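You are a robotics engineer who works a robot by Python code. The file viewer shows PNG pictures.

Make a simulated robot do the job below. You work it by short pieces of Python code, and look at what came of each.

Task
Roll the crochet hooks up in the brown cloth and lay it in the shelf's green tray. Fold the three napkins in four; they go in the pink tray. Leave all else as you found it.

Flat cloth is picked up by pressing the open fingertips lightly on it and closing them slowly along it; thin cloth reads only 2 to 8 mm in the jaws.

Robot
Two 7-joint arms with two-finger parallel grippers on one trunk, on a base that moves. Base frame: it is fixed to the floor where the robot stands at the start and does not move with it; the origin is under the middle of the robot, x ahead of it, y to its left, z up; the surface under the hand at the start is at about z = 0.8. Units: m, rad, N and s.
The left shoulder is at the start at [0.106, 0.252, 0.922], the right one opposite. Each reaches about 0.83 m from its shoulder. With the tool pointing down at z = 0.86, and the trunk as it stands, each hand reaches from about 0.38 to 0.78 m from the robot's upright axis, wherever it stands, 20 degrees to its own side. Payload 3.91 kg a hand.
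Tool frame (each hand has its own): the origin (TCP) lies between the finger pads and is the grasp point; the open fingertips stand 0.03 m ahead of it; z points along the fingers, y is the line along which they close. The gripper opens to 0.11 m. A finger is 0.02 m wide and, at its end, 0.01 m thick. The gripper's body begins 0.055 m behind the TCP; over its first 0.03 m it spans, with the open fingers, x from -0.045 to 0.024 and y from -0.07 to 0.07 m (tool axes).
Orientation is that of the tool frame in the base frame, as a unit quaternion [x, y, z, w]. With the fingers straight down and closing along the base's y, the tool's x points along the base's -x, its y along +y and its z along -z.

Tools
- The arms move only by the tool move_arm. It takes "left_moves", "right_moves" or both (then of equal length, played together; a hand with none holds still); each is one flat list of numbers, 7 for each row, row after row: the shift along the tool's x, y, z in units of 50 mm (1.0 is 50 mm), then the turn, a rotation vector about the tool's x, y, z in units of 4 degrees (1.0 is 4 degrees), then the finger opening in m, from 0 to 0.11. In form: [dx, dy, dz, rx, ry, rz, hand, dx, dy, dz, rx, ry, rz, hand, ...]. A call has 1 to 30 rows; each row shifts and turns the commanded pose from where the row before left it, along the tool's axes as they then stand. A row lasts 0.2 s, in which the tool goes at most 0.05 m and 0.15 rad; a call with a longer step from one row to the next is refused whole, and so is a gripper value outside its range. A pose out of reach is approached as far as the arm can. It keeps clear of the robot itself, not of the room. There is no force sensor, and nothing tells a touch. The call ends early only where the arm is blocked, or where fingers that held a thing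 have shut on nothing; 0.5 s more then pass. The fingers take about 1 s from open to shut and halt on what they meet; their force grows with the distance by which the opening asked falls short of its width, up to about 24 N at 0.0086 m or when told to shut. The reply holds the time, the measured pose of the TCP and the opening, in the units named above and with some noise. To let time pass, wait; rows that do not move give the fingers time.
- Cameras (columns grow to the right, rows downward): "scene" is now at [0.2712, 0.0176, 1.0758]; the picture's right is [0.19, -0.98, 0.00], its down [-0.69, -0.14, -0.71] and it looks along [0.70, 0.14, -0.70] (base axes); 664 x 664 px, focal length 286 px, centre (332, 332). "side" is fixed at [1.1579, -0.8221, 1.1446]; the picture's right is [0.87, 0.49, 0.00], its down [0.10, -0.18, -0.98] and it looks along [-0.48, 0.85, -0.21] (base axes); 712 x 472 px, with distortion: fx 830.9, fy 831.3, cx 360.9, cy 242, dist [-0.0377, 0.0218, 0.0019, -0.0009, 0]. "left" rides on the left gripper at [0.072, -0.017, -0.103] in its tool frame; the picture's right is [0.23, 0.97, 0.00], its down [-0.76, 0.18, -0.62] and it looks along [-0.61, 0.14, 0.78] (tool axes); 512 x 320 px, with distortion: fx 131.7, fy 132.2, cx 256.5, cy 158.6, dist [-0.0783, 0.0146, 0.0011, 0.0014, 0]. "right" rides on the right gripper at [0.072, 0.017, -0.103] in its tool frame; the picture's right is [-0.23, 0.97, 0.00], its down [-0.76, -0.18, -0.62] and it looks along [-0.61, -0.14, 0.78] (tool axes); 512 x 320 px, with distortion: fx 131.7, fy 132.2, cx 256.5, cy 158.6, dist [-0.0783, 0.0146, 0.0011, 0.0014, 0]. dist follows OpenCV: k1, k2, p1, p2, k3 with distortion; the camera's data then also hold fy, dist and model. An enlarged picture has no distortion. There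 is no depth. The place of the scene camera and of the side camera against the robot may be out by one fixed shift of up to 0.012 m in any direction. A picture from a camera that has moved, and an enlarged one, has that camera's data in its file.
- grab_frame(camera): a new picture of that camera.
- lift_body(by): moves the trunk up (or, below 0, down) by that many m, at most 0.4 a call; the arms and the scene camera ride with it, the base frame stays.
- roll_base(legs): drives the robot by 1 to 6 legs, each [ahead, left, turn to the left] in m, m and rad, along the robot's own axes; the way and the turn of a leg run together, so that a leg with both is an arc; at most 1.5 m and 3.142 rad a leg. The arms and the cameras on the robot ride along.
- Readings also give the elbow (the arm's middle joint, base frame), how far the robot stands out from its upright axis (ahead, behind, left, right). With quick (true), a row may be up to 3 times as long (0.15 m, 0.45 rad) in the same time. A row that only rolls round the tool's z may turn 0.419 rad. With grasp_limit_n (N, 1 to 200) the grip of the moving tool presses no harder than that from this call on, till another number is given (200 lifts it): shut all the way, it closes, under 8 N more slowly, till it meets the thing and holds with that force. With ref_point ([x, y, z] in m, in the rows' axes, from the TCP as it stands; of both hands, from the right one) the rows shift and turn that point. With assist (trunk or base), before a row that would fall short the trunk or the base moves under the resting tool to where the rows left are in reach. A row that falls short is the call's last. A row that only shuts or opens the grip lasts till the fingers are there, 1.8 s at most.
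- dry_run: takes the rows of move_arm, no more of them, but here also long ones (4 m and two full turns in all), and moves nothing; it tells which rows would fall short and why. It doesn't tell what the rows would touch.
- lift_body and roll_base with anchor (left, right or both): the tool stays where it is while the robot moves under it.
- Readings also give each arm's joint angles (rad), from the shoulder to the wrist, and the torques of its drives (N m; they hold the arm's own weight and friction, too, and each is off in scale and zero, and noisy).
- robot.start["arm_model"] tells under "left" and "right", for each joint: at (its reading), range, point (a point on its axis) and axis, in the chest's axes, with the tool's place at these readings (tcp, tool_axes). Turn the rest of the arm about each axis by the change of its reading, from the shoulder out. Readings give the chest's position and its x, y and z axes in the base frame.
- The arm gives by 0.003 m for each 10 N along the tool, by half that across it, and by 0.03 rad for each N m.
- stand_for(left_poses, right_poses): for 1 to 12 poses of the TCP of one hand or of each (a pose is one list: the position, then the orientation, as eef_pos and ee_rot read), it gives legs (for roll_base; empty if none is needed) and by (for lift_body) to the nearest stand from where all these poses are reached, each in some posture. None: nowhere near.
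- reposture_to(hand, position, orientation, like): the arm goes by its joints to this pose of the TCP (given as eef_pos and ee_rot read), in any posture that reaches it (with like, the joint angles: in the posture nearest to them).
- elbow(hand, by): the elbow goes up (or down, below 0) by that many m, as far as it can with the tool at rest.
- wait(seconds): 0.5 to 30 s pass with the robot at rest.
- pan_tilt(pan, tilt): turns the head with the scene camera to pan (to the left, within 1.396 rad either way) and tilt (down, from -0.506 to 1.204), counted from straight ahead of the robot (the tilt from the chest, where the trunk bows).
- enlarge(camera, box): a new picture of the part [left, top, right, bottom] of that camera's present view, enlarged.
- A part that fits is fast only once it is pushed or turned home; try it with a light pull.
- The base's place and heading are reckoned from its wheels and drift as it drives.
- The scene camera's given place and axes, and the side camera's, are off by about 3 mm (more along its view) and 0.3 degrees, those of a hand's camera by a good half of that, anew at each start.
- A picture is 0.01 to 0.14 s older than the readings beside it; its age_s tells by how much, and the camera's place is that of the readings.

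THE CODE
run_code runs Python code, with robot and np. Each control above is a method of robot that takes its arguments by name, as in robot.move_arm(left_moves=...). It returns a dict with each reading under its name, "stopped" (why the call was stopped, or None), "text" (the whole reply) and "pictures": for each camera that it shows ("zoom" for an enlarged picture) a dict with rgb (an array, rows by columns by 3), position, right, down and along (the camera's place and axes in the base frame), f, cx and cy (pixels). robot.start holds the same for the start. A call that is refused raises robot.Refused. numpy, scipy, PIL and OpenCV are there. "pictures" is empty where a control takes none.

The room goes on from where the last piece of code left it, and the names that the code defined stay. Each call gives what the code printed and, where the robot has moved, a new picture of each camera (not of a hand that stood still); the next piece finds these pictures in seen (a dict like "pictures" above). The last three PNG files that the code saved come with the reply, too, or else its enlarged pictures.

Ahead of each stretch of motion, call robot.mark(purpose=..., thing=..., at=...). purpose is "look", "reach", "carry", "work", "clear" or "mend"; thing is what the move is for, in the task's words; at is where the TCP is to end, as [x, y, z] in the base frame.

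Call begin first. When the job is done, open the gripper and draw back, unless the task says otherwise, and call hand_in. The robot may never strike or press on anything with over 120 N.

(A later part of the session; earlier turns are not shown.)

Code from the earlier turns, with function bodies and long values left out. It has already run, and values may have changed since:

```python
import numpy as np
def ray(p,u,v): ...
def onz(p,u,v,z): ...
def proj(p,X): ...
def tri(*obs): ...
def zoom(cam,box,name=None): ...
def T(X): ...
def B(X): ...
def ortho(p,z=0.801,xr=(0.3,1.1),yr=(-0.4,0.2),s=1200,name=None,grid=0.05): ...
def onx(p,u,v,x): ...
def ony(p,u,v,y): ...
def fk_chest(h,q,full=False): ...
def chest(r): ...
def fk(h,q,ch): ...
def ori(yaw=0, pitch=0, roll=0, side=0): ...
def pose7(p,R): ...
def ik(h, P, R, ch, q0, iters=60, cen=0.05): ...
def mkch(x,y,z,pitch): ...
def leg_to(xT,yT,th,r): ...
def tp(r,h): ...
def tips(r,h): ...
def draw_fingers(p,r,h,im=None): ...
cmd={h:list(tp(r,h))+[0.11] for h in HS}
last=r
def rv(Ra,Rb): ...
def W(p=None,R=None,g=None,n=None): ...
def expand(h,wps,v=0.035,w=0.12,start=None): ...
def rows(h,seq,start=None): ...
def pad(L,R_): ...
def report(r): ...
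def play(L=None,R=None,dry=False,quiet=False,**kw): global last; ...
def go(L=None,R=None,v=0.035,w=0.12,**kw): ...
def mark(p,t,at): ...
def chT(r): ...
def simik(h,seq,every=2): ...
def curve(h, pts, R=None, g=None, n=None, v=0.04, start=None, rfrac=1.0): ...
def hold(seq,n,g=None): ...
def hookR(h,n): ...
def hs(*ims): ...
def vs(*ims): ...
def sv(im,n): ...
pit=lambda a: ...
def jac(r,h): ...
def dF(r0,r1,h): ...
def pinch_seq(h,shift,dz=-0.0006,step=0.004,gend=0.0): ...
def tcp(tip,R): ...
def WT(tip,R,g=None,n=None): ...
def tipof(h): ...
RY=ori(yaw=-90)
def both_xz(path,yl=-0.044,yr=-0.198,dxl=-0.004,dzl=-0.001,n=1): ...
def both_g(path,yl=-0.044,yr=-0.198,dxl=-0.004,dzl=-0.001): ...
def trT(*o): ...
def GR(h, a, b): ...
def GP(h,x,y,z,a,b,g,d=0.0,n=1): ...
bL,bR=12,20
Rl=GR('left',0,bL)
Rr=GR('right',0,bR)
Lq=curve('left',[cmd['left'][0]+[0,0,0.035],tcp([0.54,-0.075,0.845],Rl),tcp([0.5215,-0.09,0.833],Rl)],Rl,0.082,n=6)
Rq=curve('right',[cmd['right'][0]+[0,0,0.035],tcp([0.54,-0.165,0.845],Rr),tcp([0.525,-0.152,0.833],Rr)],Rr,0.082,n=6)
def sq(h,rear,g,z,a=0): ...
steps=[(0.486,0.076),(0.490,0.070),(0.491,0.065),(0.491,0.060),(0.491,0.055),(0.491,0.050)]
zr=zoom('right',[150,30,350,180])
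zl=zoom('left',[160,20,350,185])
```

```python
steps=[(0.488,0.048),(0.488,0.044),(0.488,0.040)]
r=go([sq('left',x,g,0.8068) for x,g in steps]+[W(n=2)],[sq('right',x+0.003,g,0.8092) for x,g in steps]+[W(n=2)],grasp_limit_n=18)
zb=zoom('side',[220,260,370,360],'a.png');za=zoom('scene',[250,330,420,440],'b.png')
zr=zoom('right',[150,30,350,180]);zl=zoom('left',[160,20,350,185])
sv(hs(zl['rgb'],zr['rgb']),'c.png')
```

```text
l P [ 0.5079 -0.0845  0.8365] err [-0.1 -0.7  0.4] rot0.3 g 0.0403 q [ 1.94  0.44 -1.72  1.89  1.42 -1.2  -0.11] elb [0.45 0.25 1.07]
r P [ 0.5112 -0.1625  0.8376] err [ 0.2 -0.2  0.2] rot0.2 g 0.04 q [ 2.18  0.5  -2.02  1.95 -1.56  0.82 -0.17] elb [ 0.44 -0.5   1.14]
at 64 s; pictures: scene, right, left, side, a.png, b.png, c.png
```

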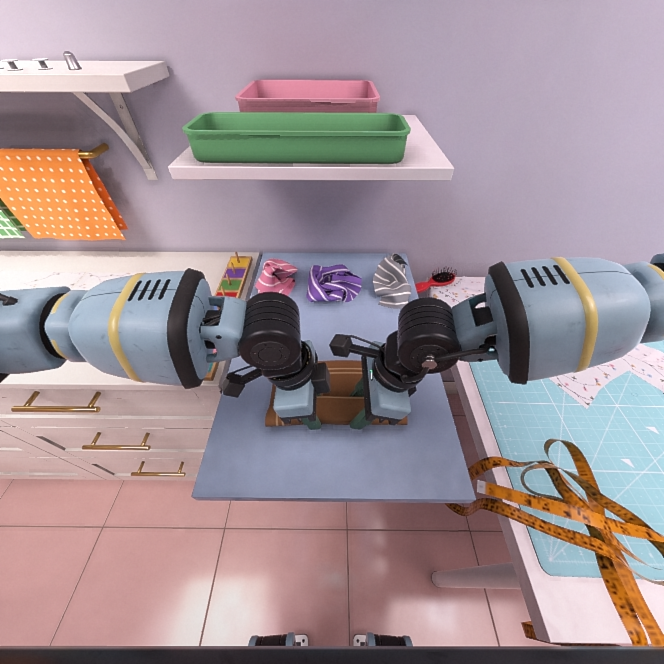

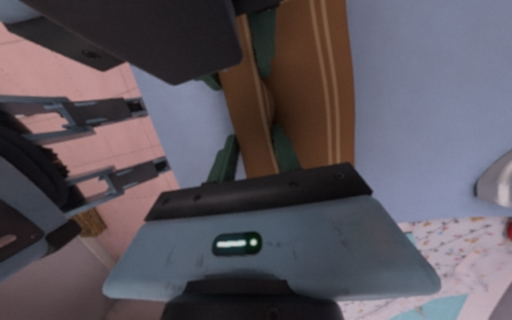

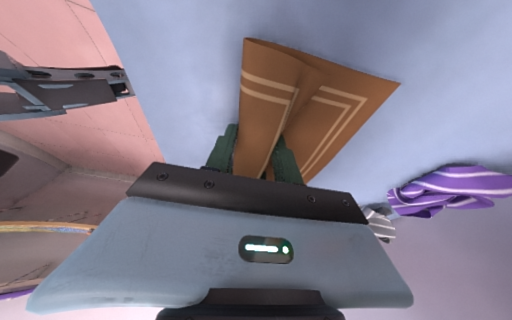

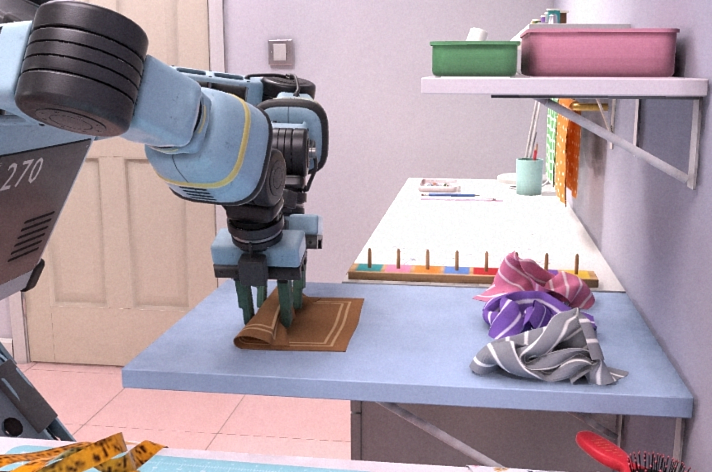

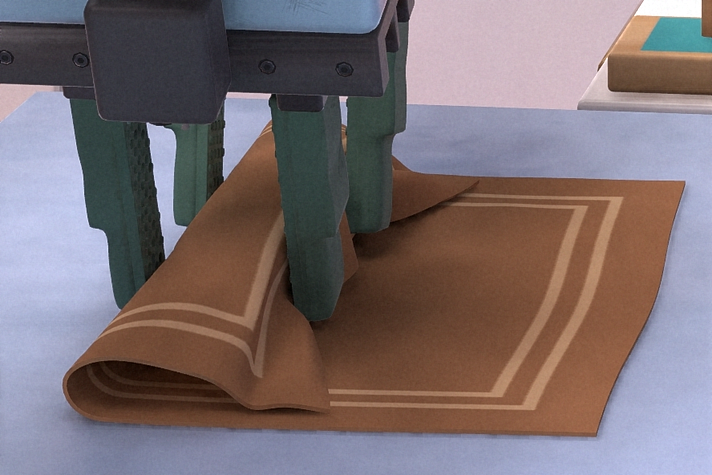

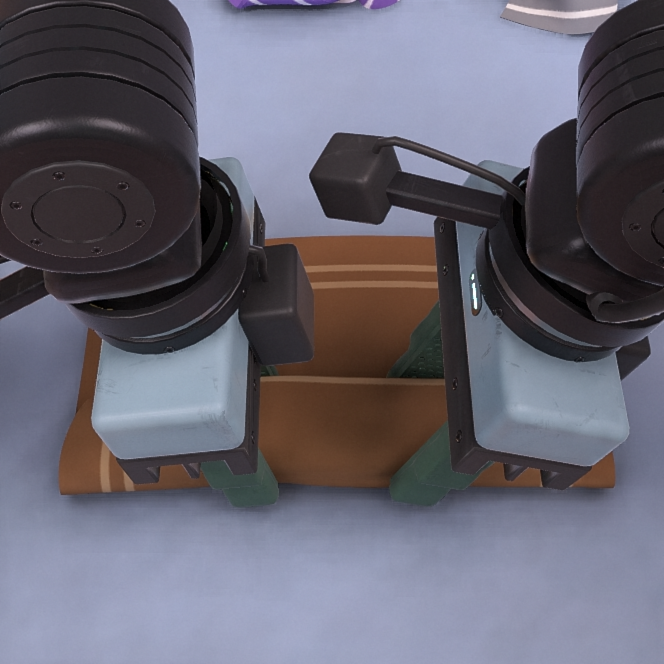

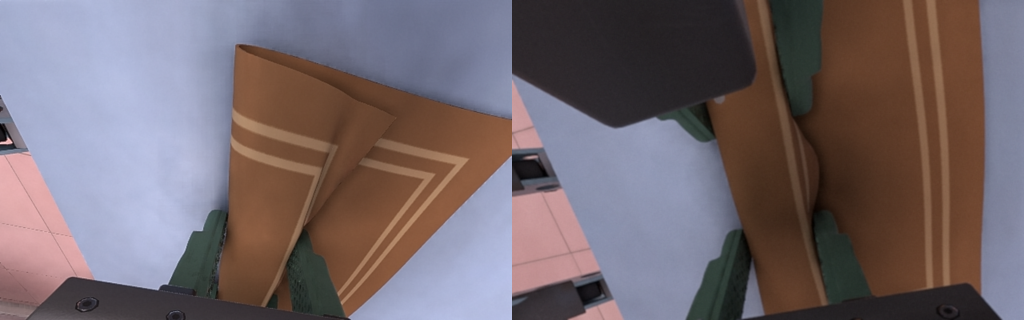

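```python
steps=[(0.488,0.036),(0.488,0.032),(0.489,0.028)]
r=go([sq('left',x,g,0.8064) for x,g in steps]+[W(n=2)],[sq('right',x+0.003,g,0.8088) for x,g in steps]+[W(n=2)],grasp_limit_n=12)
zb=zoom('side',[220,260,370,360],'a.png');za=zoom('scene',[250,330,420,440],'b.png')
zr=zoom('right',[150,30,350,180]);zl=zoom('left',[160,20,350,185])
sv(hs(zl['rgb'],zr['rgb']),'c.png')
```

```text
l P [ 0.5026 -0.084   0.8358] err [-0.4 -0.3  0.1] rot0.4 g 0.028 q [ 1.94  0.44 -1.72  1.91  1.41 -1.2  -0.09] elb [0.45 0.25 1.07]
r P [ 0.5057 -0.1626  0.8364] err [-0.3 -0.3 -0.6] rot0.2 g 0.028 q [ 2.18  0.51 -2.03  1.96 -1.58  0.82 -0.15] elb [ 0.44 -0.5   1.14]
at 65 s; pictures: scene, right, left, side, a.png, b.png, c.png
```

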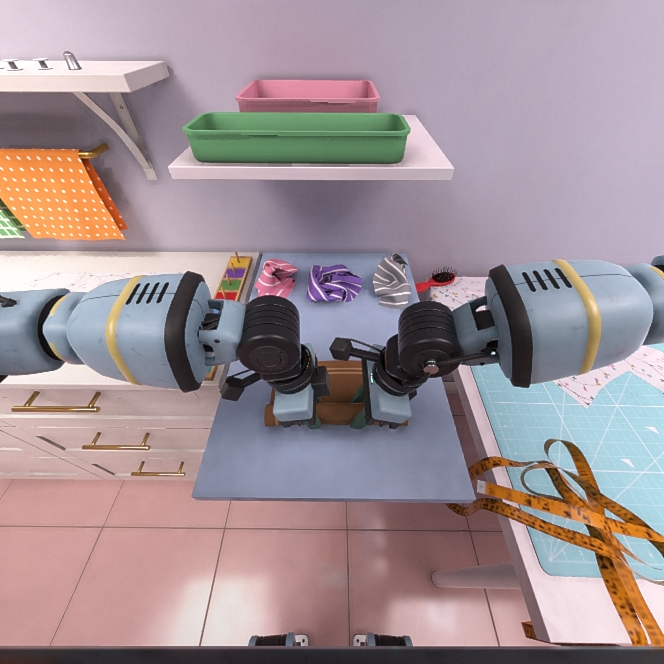

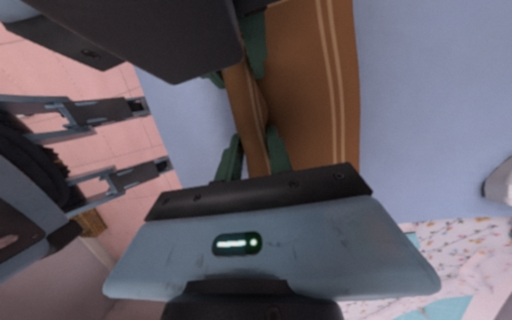

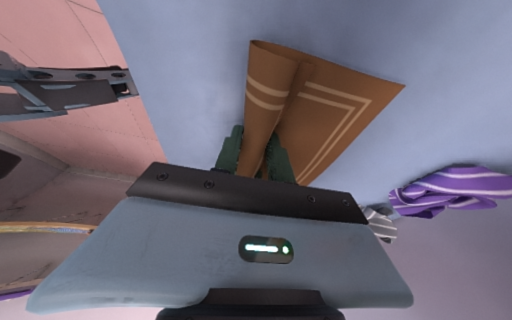

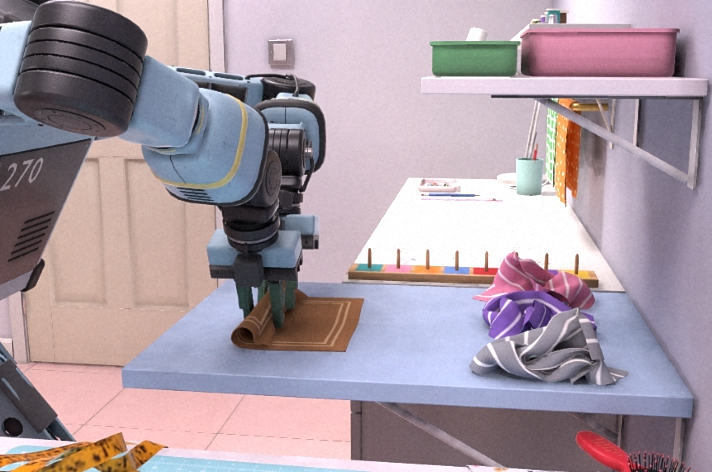

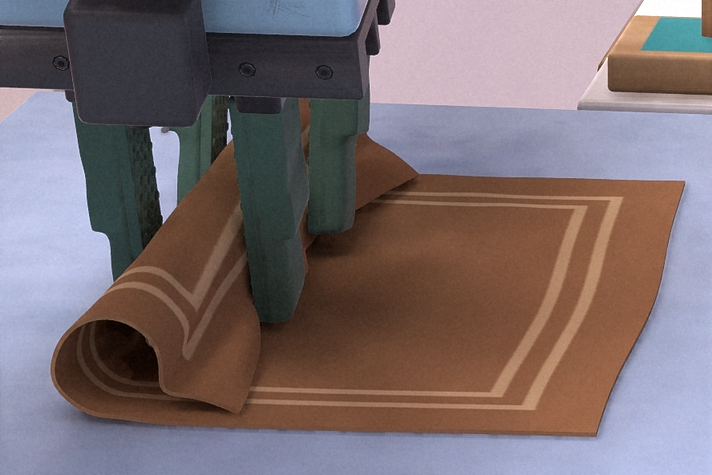

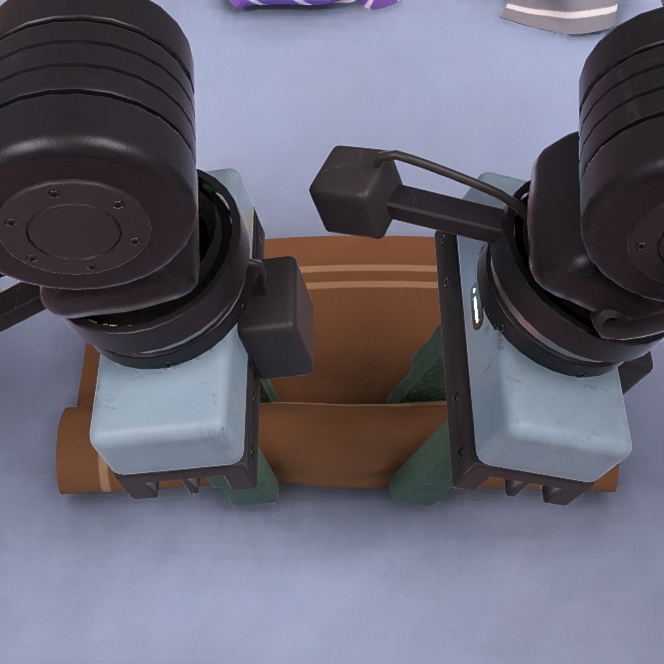

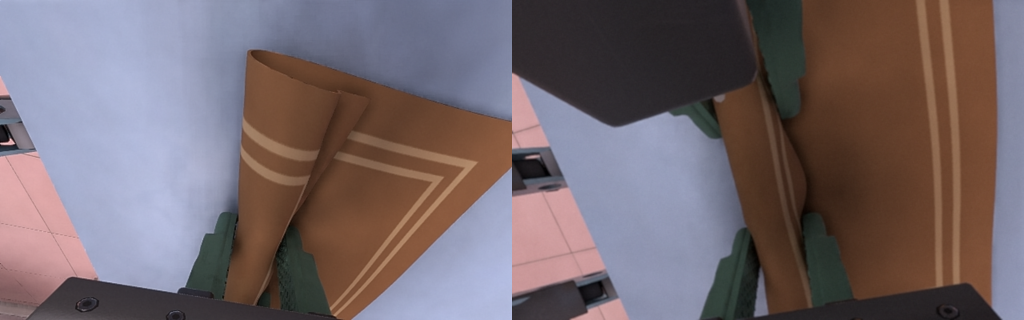

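```python
steps=[(0.488,0.036),(0.487,0.044),(0.486,0.052),(0.485,0.058)]
r=go([sq('left',x,g,0.8072) for x,g in steps]+[W(n=1)],[sq('right',x+0.003,g,0.8096) for x,g in steps]+[W(n=1)])
zb=zoom('side',[220,260,370,360],'a.png');za=zoom('scene',[250,330,420,440],'b.png')
zr=zoom('right',[150,30,350,180]);zl=zoom('left',[160,20,350,185])
sv(hs(zl['rgb'],zr['rgb']),'c.png')
```

```text
l P [ 0.514  -0.0848  0.8367] err [ 0.  -1.   0.2] rot0.2 g 0.058 q [ 1.94  0.44 -1.71  1.87  1.43 -1.21 -0.13] elb [0.45 0.25 1.07]
r P [ 0.5171 -0.1625  0.838 ] err [ 0.1 -0.3  0.2] rot0.2 g 0.0582 q [ 2.17  0.5  -2.01  1.92 -1.55  0.83 -0.19] elb [ 0.44 -0.5   1.14]
at 67 s; pictures: scene, right, left, side, a.png, b.png, c.png
```

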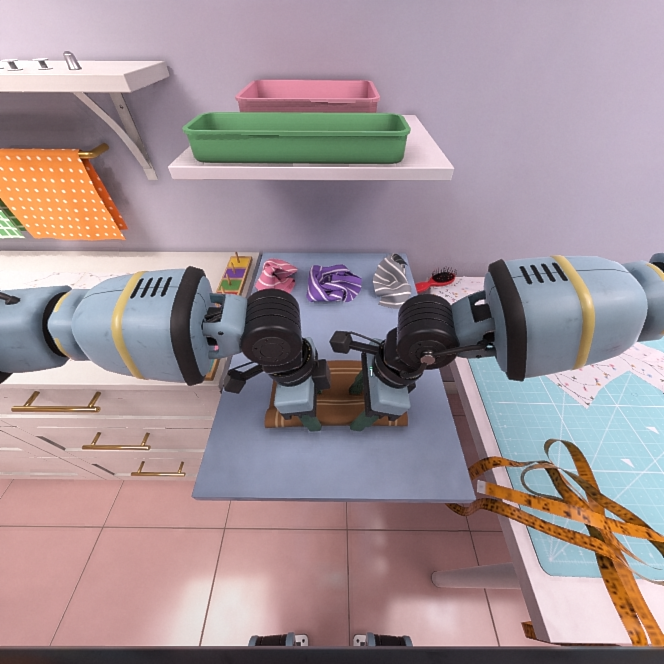

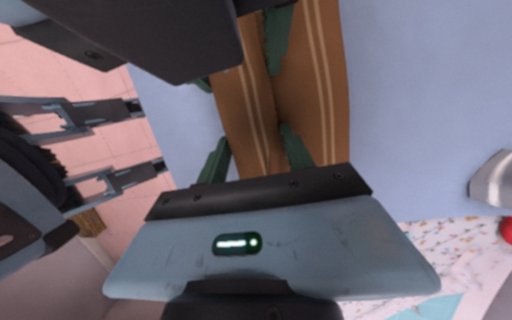

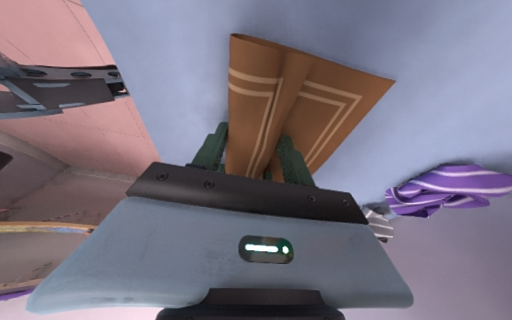

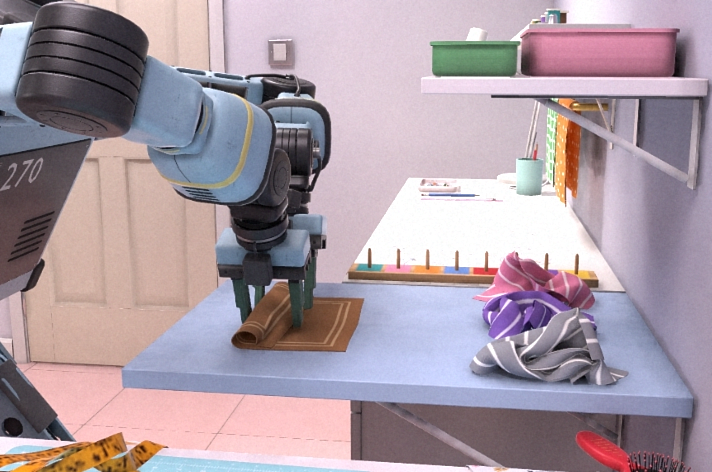

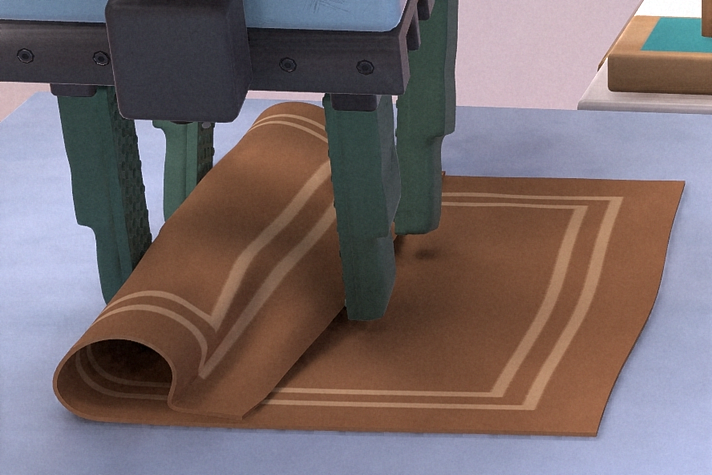

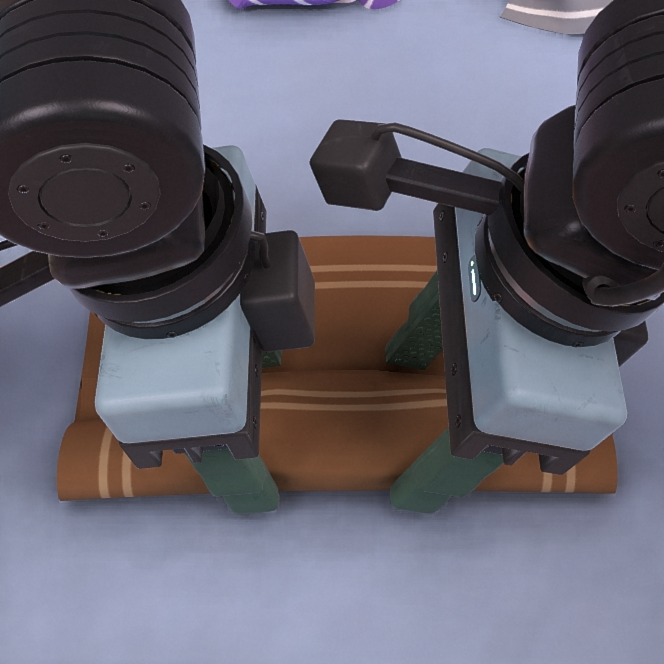

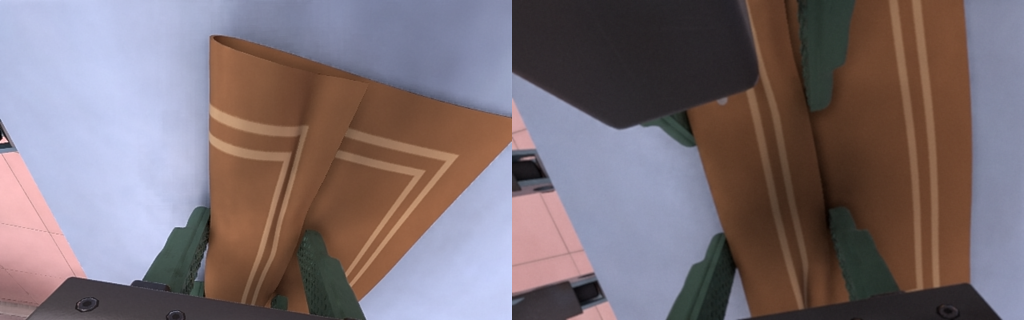

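```python
mark('reach','brown cloth',[0.603,-0.198,0.85])
Lq=expand('left',[sq('left',0.481,0.066,0.809),sq('left',0.479,0.07,0.824),sq('left',0.48,0.07,0.845)])
Rq=expand('right',[sq('right',0.484,0.066,0.811),sq('right',0.482,0.07,0.826),sq('right',0.483,0.07,0.847)])
Lq+=curve('left',[[0.53,-0.07,0.895],[0.60,-0.044,0.895],[0.60,-0.044,0.85]],RY,0.028,n=7,start=Lq[-1])
Rq+=curve('right',[[0.53,-0.18,0.895],[0.603,-0.198,0.895],[0.603,-0.198,0.85]],RY,0.028,n=7,start=Rq[-1])
r=play(Lq,Rq)
zb=zoom('side',[220,260,380,366],'a.png');za=zoom('scene',[250,330,420,440],'b.png')
zr=zoom('right',[110,0,350,190]);zl=zoom('left',[120,30,350,200])
sv(hs(ortho(zl,z=0.802,xr=(0.46,0.65),yr=(-0.14,0.03),s=2800,grid=0.01),ortho(zr,z=0.802,xr=(0.46,0.65),yr=(-0.26,-0.08),s=2800,grid=0.01)),'c.png')
```

```text
l P [ 0.5994 -0.0447  0.8497] err [-0.6 -0.7 -0.3] rot0.2 g 0.0302 q [ 2.03  0.34 -1.75  1.53  1.54 -1.38 -0.38] elb [0.46 0.22 1.1 ]
r P [ 0.6034 -0.1988  0.8502] err [ 0.4 -0.8  0.2] rot0.3 g 0.0302 q [ 2.24  0.32 -2.06  1.55 -1.38  1.15 -0.42] elb [ 0.46 -0.44  1.16]
at 69 s; pictures: scene, right, left, side, a.png, b.png, c.png
```

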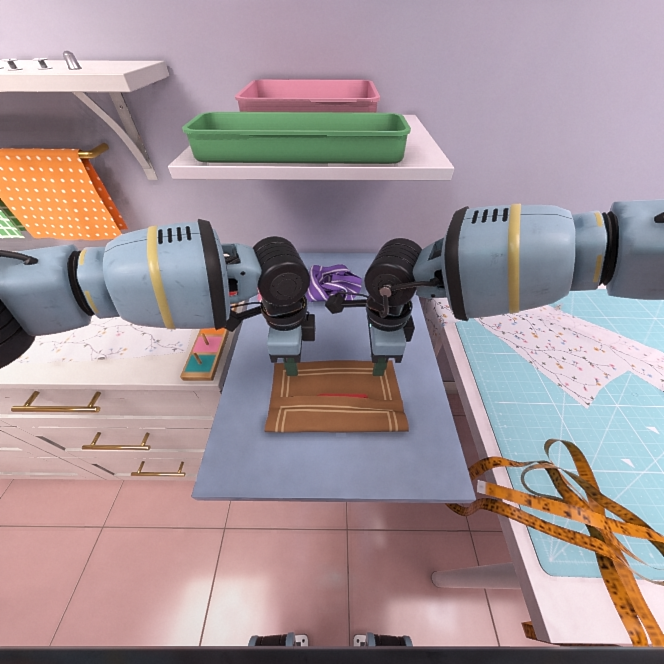

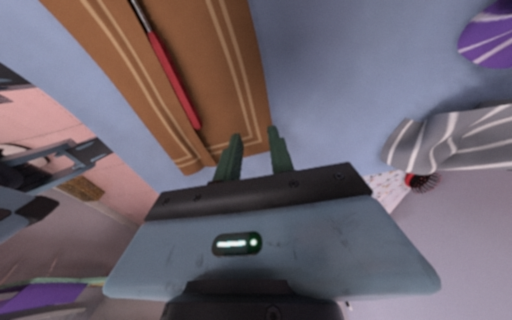

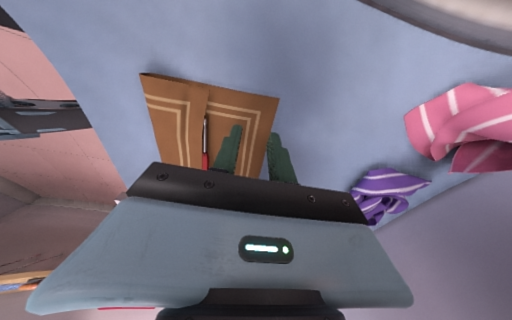

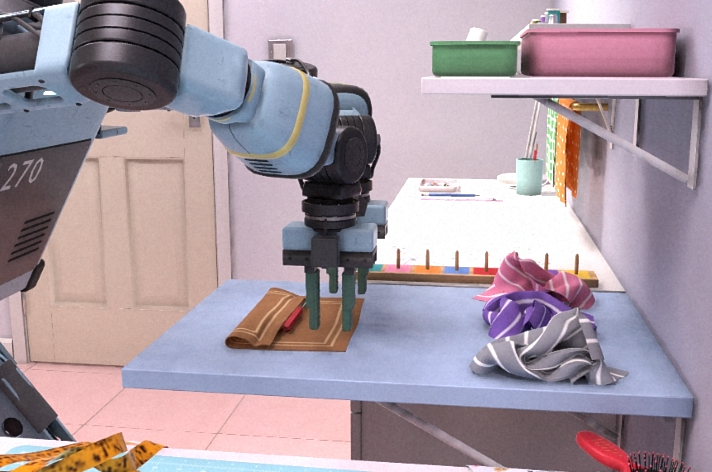

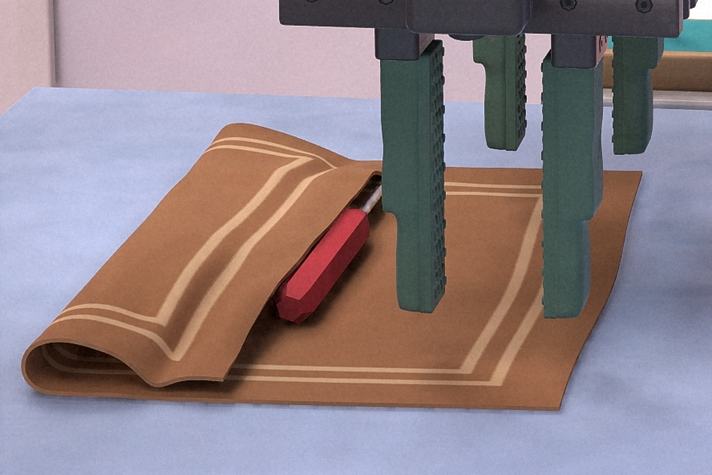

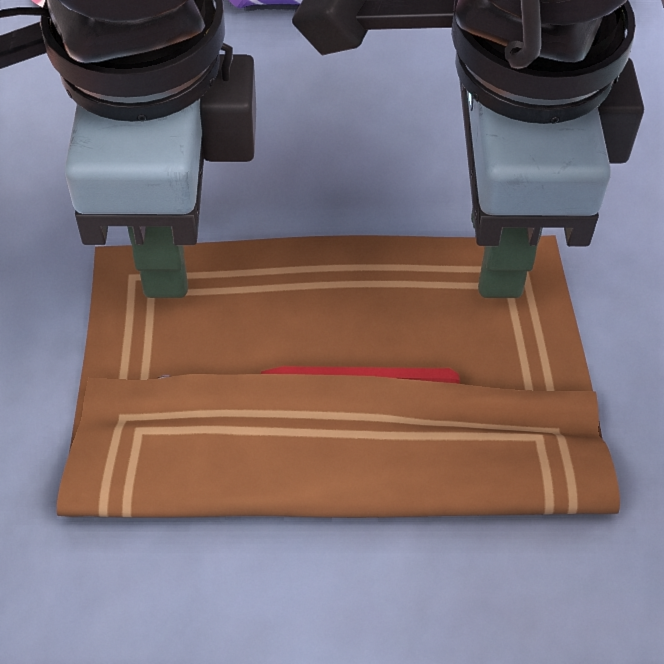

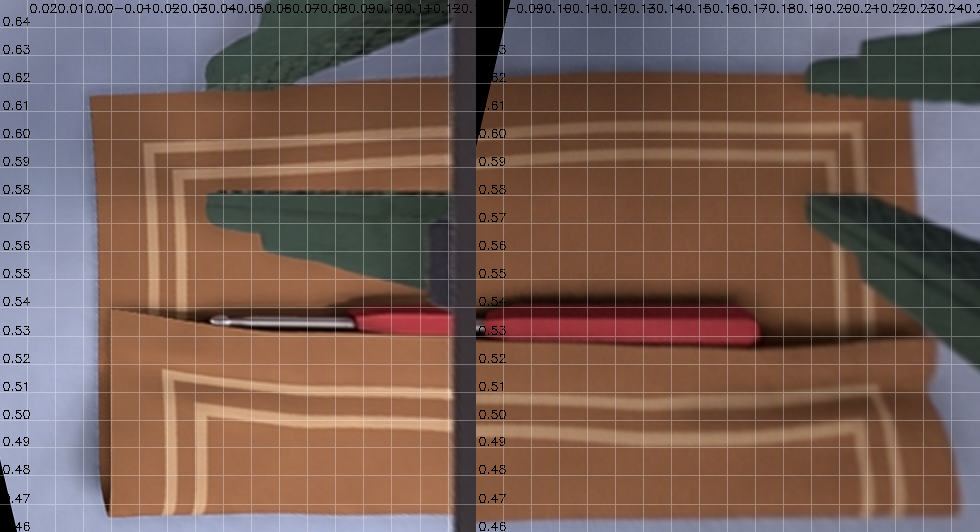

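```python
yL,yR=-0.074,-0.136
mark('reach','brown cloth',[0.515,-0.068,0.865])
Lq=curve('left',[[0.58,-0.05,0.885],tcp([0.515,yL,0.856],Rl),tcp([0.515,yL,0.834],Rl)],Rl,0.037,n=6)
Rq=curve('right',[[0.58,-0.19,0.885],tcp([0.517,yR,0.856],Rr),tcp([0.517,yR,0.835],Rr)],Rr,0.037,n=6)
r=play(Lq,Rq)
def look3(sb=[200,255,370,368],zo=0.819,xr=(0.45,0.63)):
    global zb,zr,zl
    zb=zoom('side',sb,'a.png')
    zr=zoom('right',[140,20,360,185]);zl=zoom('left',[150,20,360,185])
    sv(hs(zl['rgb'],zr['rgb']),'b.png')
    if zo: sv(hs(ortho(zl,z=zo,xr=xr,yr=(-0.13,0.02),s=3300,grid=0.01),ortho(zr,z=zo,xr=xr,yr=(-0.22,-0.07),s=3300,grid=0.01)),'c.png')
look3()
```

```text
l P [ 0.5145 -0.0685  0.8636] err [-0.5 -0.7  0.3] rot0.3 g 0.0361 q [ 1.99  0.48 -1.69  1.91  1.48 -1.24 -0.14] elb [0.44 0.27 1.09]
r P [ 0.5164 -0.1466  0.8625] err [-0.6 -0.3 -0.7] rot0.2 g 0.0361 q [ 2.22  0.47 -2.    1.92 -1.49  0.85 -0.17] elb [ 0.45 -0.49  1.15]
at 71 s; pictures: scene, right, left, side, a.png, b.png, c.png
```

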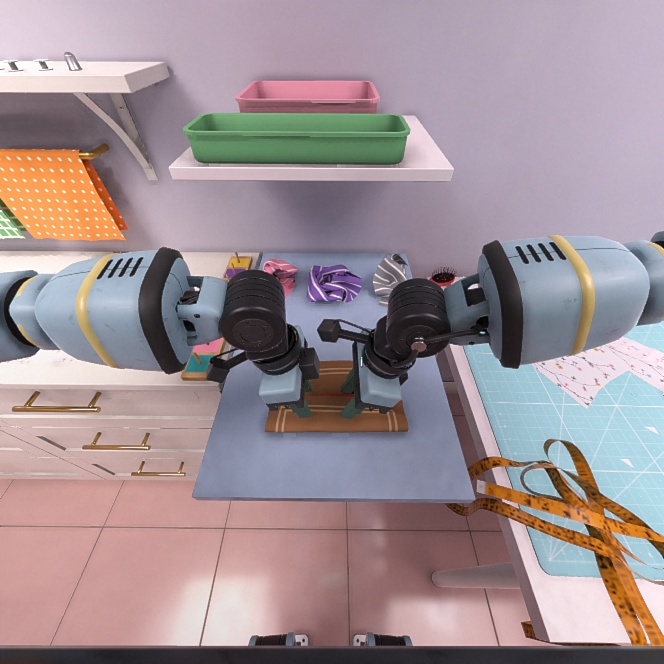

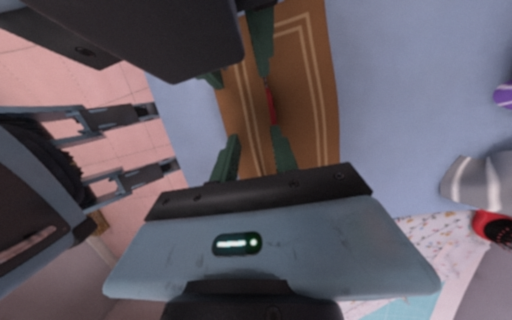

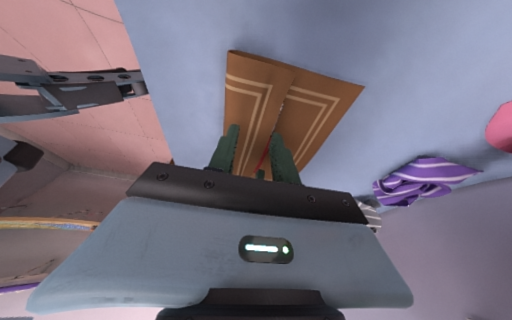

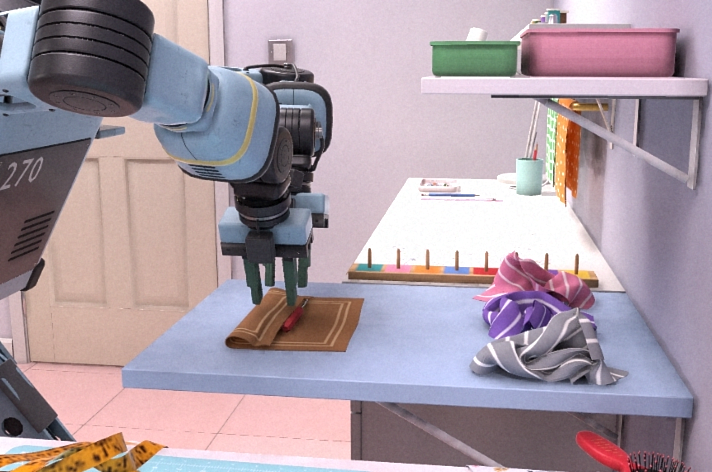

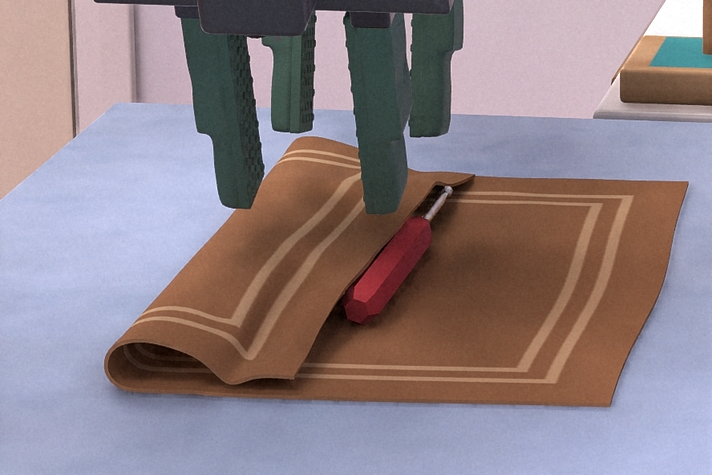

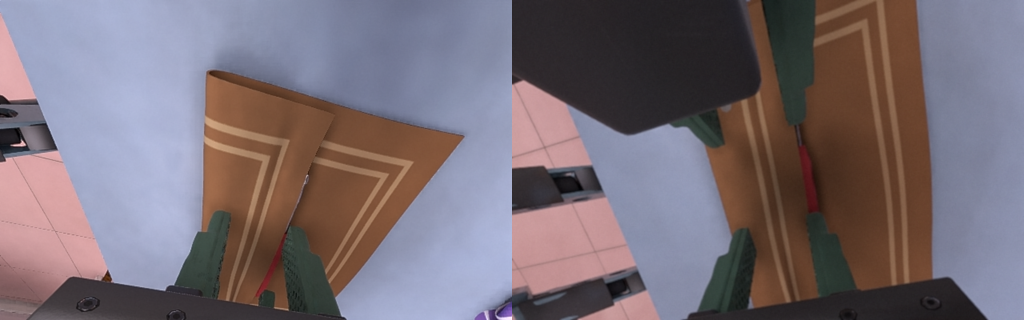

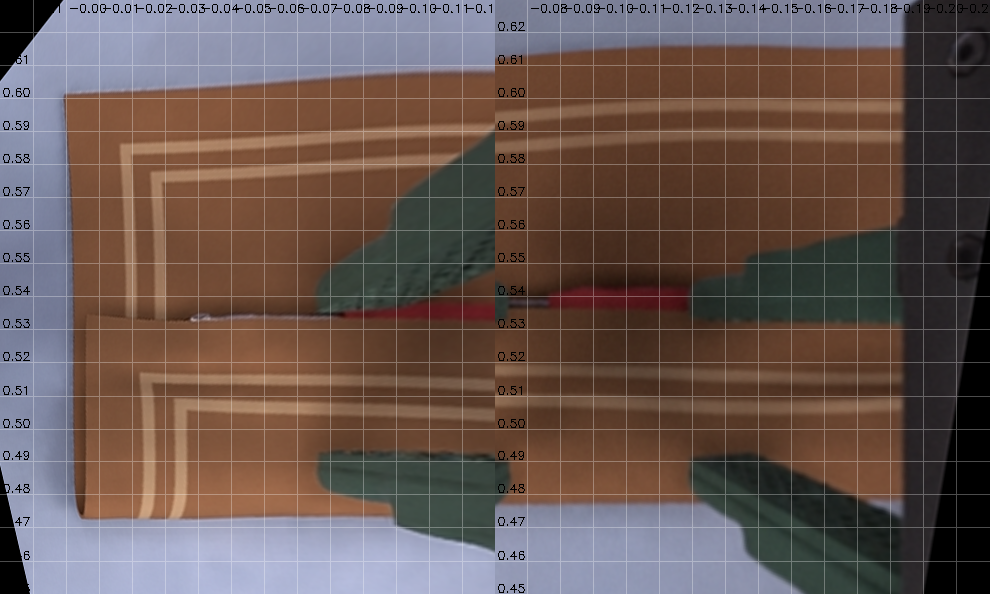

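```python
def RF(h,Rx,Rz,g,a,n=1):
    # rear fingertip inner edge at (Rx,Rz) in left-told coordinates
    y,b,dx,dz=(yL,bL,0,0) if h=='left' else (yR,bR,0.003,0.0029)
    c=np.array([np.cos(np.radians(a)),np.sin(np.radians(a))])
    return GP(h,Rx+dx+c[0]*g/2,y,Rz+dz+c[1]*g/2,a,b,g,n=n)
def bothRF(steps,**kw): return go([RF('left',*s) for s in steps],[RF('right',*s) for s in steps],**kw)
mark('work','brown cloth',[0.512,-0.068,0.848])
r0=last
r=bothRF([(0.495,0.826,0.035,0),(0.495,0.821,0.035,0),(0.495,0.8182,0.035,0)])
print(dF(r0,r,'left'),dF(r0,r,'right'))
zb=zoom('side',[200,255,370,368],'a.png')
```

```text
l P [ 0.5114 -0.0689  0.848 ] err [-1.1 -1.1  0.5] rot0.3 g 0.0361 q [ 1.96  0.48 -1.71  1.91  1.45 -1.22 -0.14] elb [0.44 0.27 1.08]
r P [ 0.5149 -0.1468  0.8489] err [-0.6 -0.6 -0.4] rot0.2 g 0.0353 q [ 2.19  0.46 -2.01  1.92 -1.52  0.83 -0.17] elb [ 0.45 -0.49  1.15]
[ 1.2586 -2.5877 -2.55  ] [ 1.5535  2.7919 -2.0876]
at 72 s; pictures: scene, right, left, side, a.png
```

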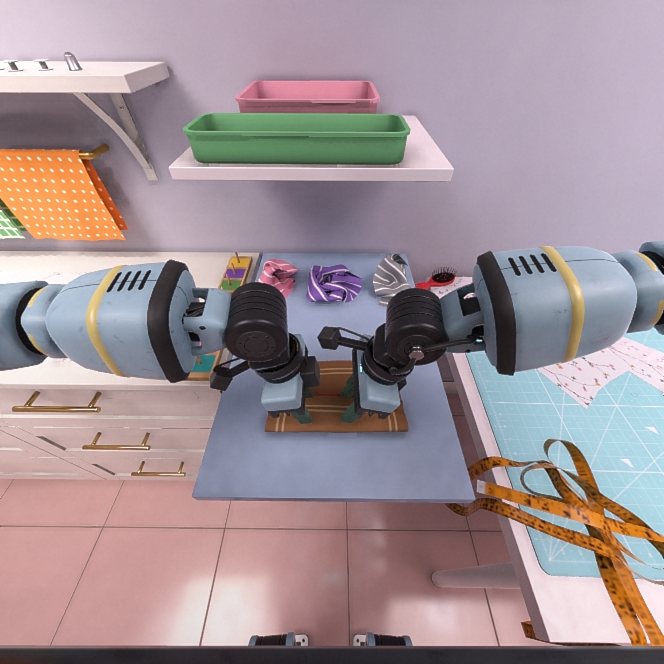

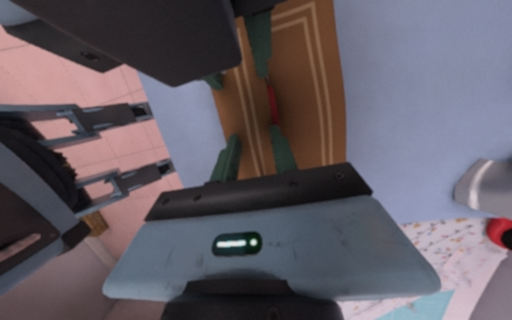

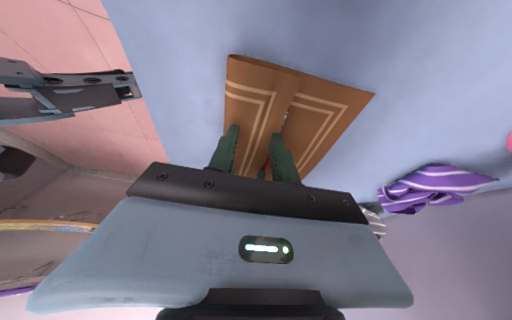

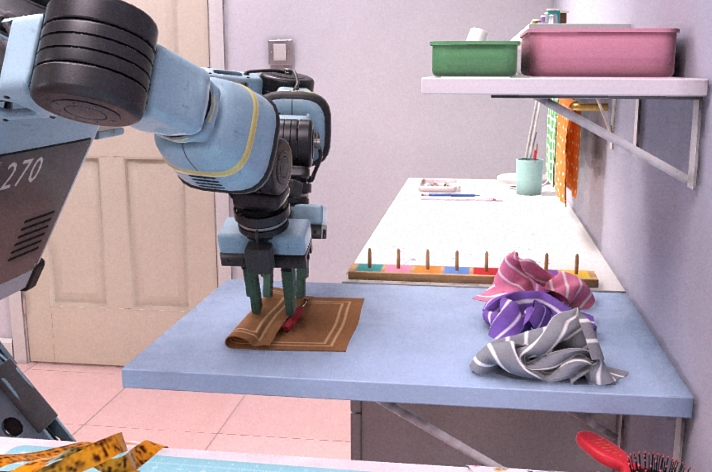

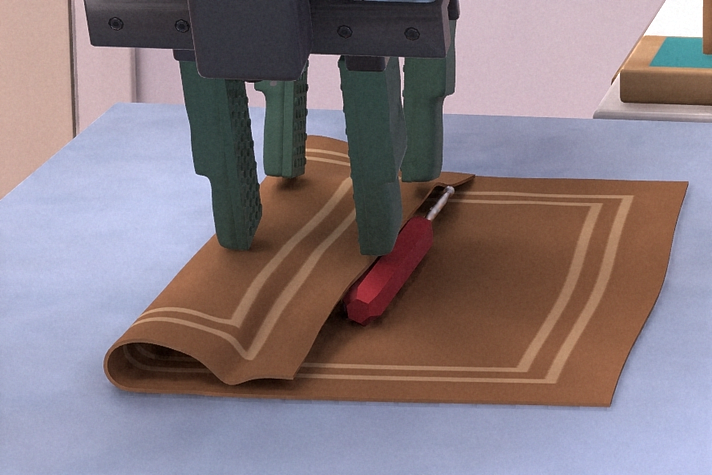

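```python
mark('work','brown cloth',[0.559,-0.068,0.846])
r=bothRF([(0.495,0.8162,0.035,0)]+[(x,0.8162,0.035,0) for x in (0.499,0.506,0.514,0.522,0.53,0.537,0.541)])
look3(xr=(0.47,0.64))
```

```text
l P [ 0.558  -0.0684  0.8456] err [-0.5 -0.6  0.1] rot0.4 g 0.0353 q [ 1.94  0.44 -1.68  1.72  1.5  -1.23 -0.29] elb [0.45 0.25 1.08]
r P [ 0.5612 -0.1469  0.8474] err [-0.3 -0.7  0.1] rot0.2 g 0.0353 q [ 2.15  0.44 -1.96  1.74 -1.42  0.88 -0.35] elb [ 0.45 -0.48  1.13]
at 74 s; pictures: scene, right, left, side, a.png, b.png, c.png
```

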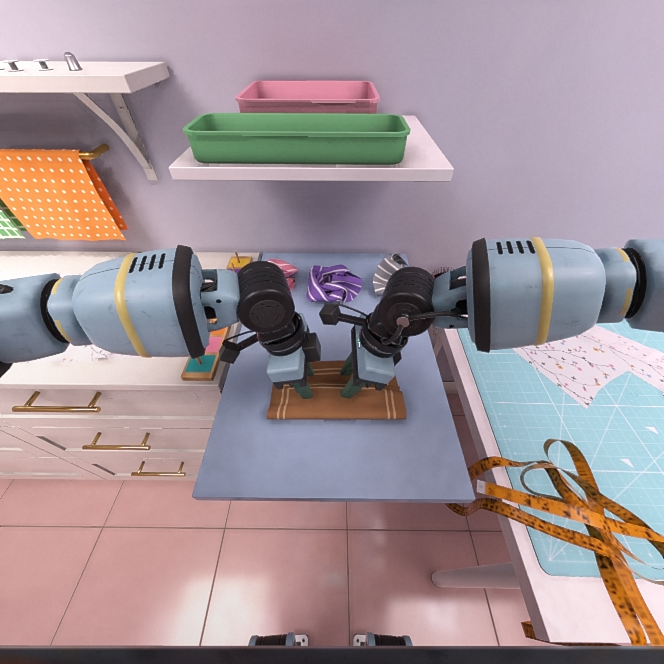

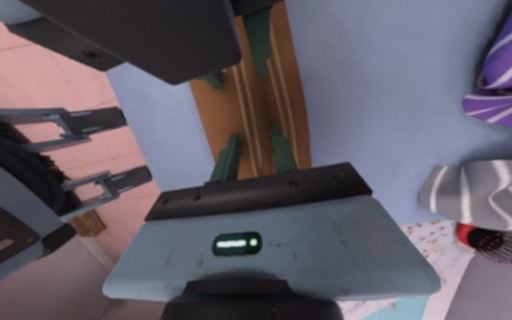

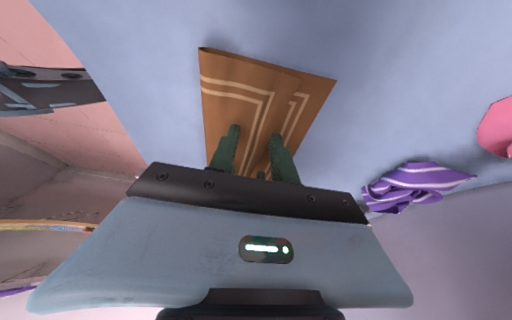

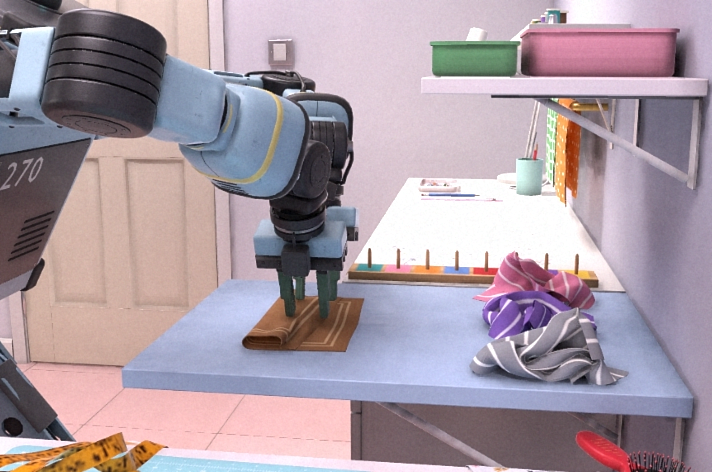

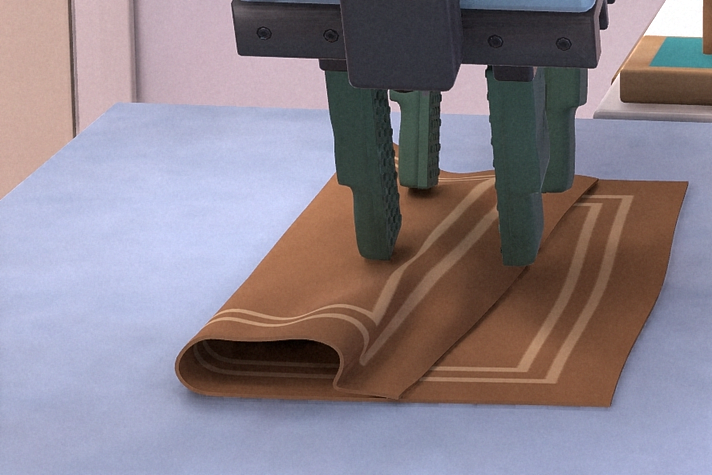

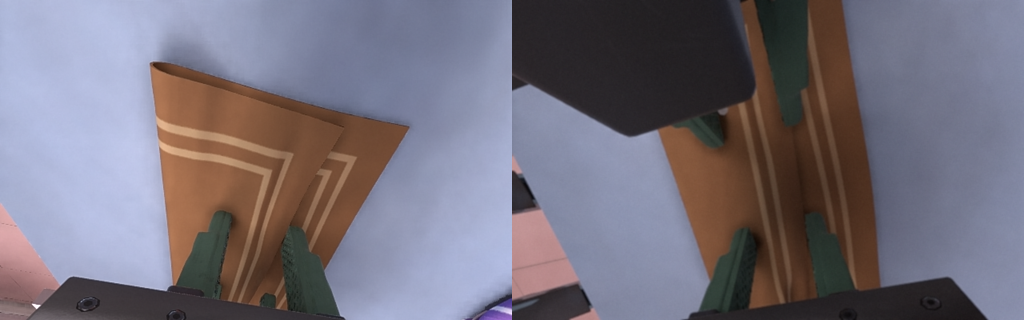

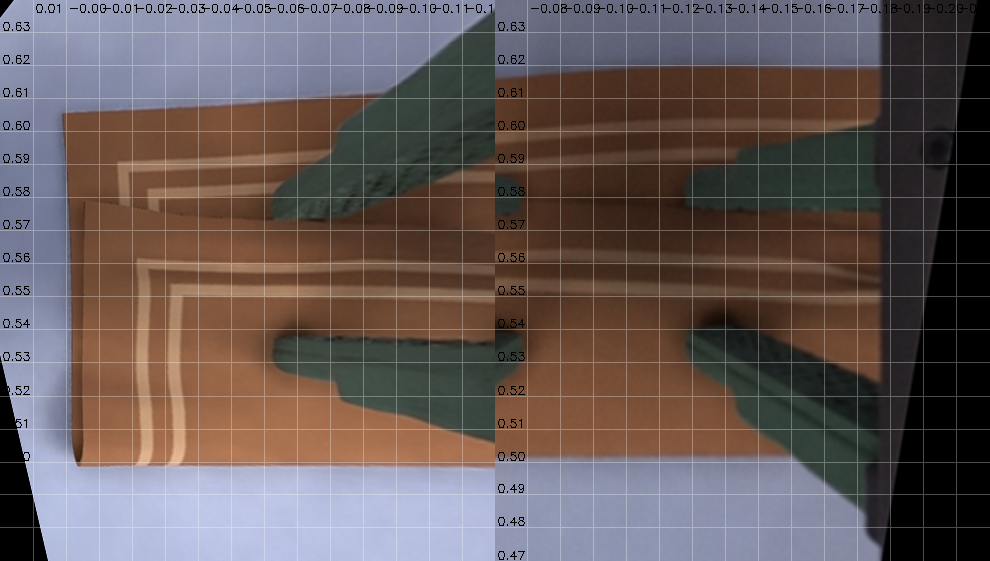

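```python
def rf(R,F):
    d=np.array(F)-np.array(R);return (R[0],R[1],float(np.hypot(*d)),float(np.degrees(np.arctan2(d[1],d[0]))))
st_=[rf((0.541,0.8162),(0.582,0.8135)),rf((0.541,0.816),(0.582,0.809)),rf((0.542,0.816),(0.581,0.8068)),rf((0.545,0.8158),(0.579,0.8068)),rf((0.549,0.8156),(0.578,0.807)),rf((0.553,0.8155),(0.578,0.8075)),rf((0.557,0.8155),(0.578,0.8082)),rf((0.561,0.8155),(0.578,0.8088))]
print(np.array(st_))
r=bothRF(st_)
look3(sb=[215,260,375,367],zo=0.812,xr=(0.48,0.64))
```

```text
[[  0.541    0.8162   0.0411  -3.7677]
 [  0.541    0.816    0.0416  -9.6888]
 [  0.542    0.816    0.0401 -13.2733]
 [  0.545    0.8158   0.0352 -14.8265]
 [  0.549    0.8156   0.0302 -16.5178]
 [  0.553    0.8155   0.0262 -17.7447]
 [  0.557    0.8155   0.0222 -19.1684]
 [  0.561    0.8155   0.0183 -21.5103]]
l P [ 0.5788 -0.0692  0.8399] err [-1.5 -1.4  0.4] rot0.1 g 0.0182 q [ 1.89  0.3  -1.62  1.29  1.86 -1.46 -0.58] elb [0.46 0.21 1.06]
r P [ 0.5822 -0.1466  0.8416] err [-0.7 -0.3  0.3] rot0.3 g 0.0182 q [ 2.01  0.32 -1.83  1.31 -1.02  1.23 -0.68] elb [ 0.46 -0.44  1.09]
at 77 s; pictures: scene, right, left, side, a.png, b.png, c.png
```

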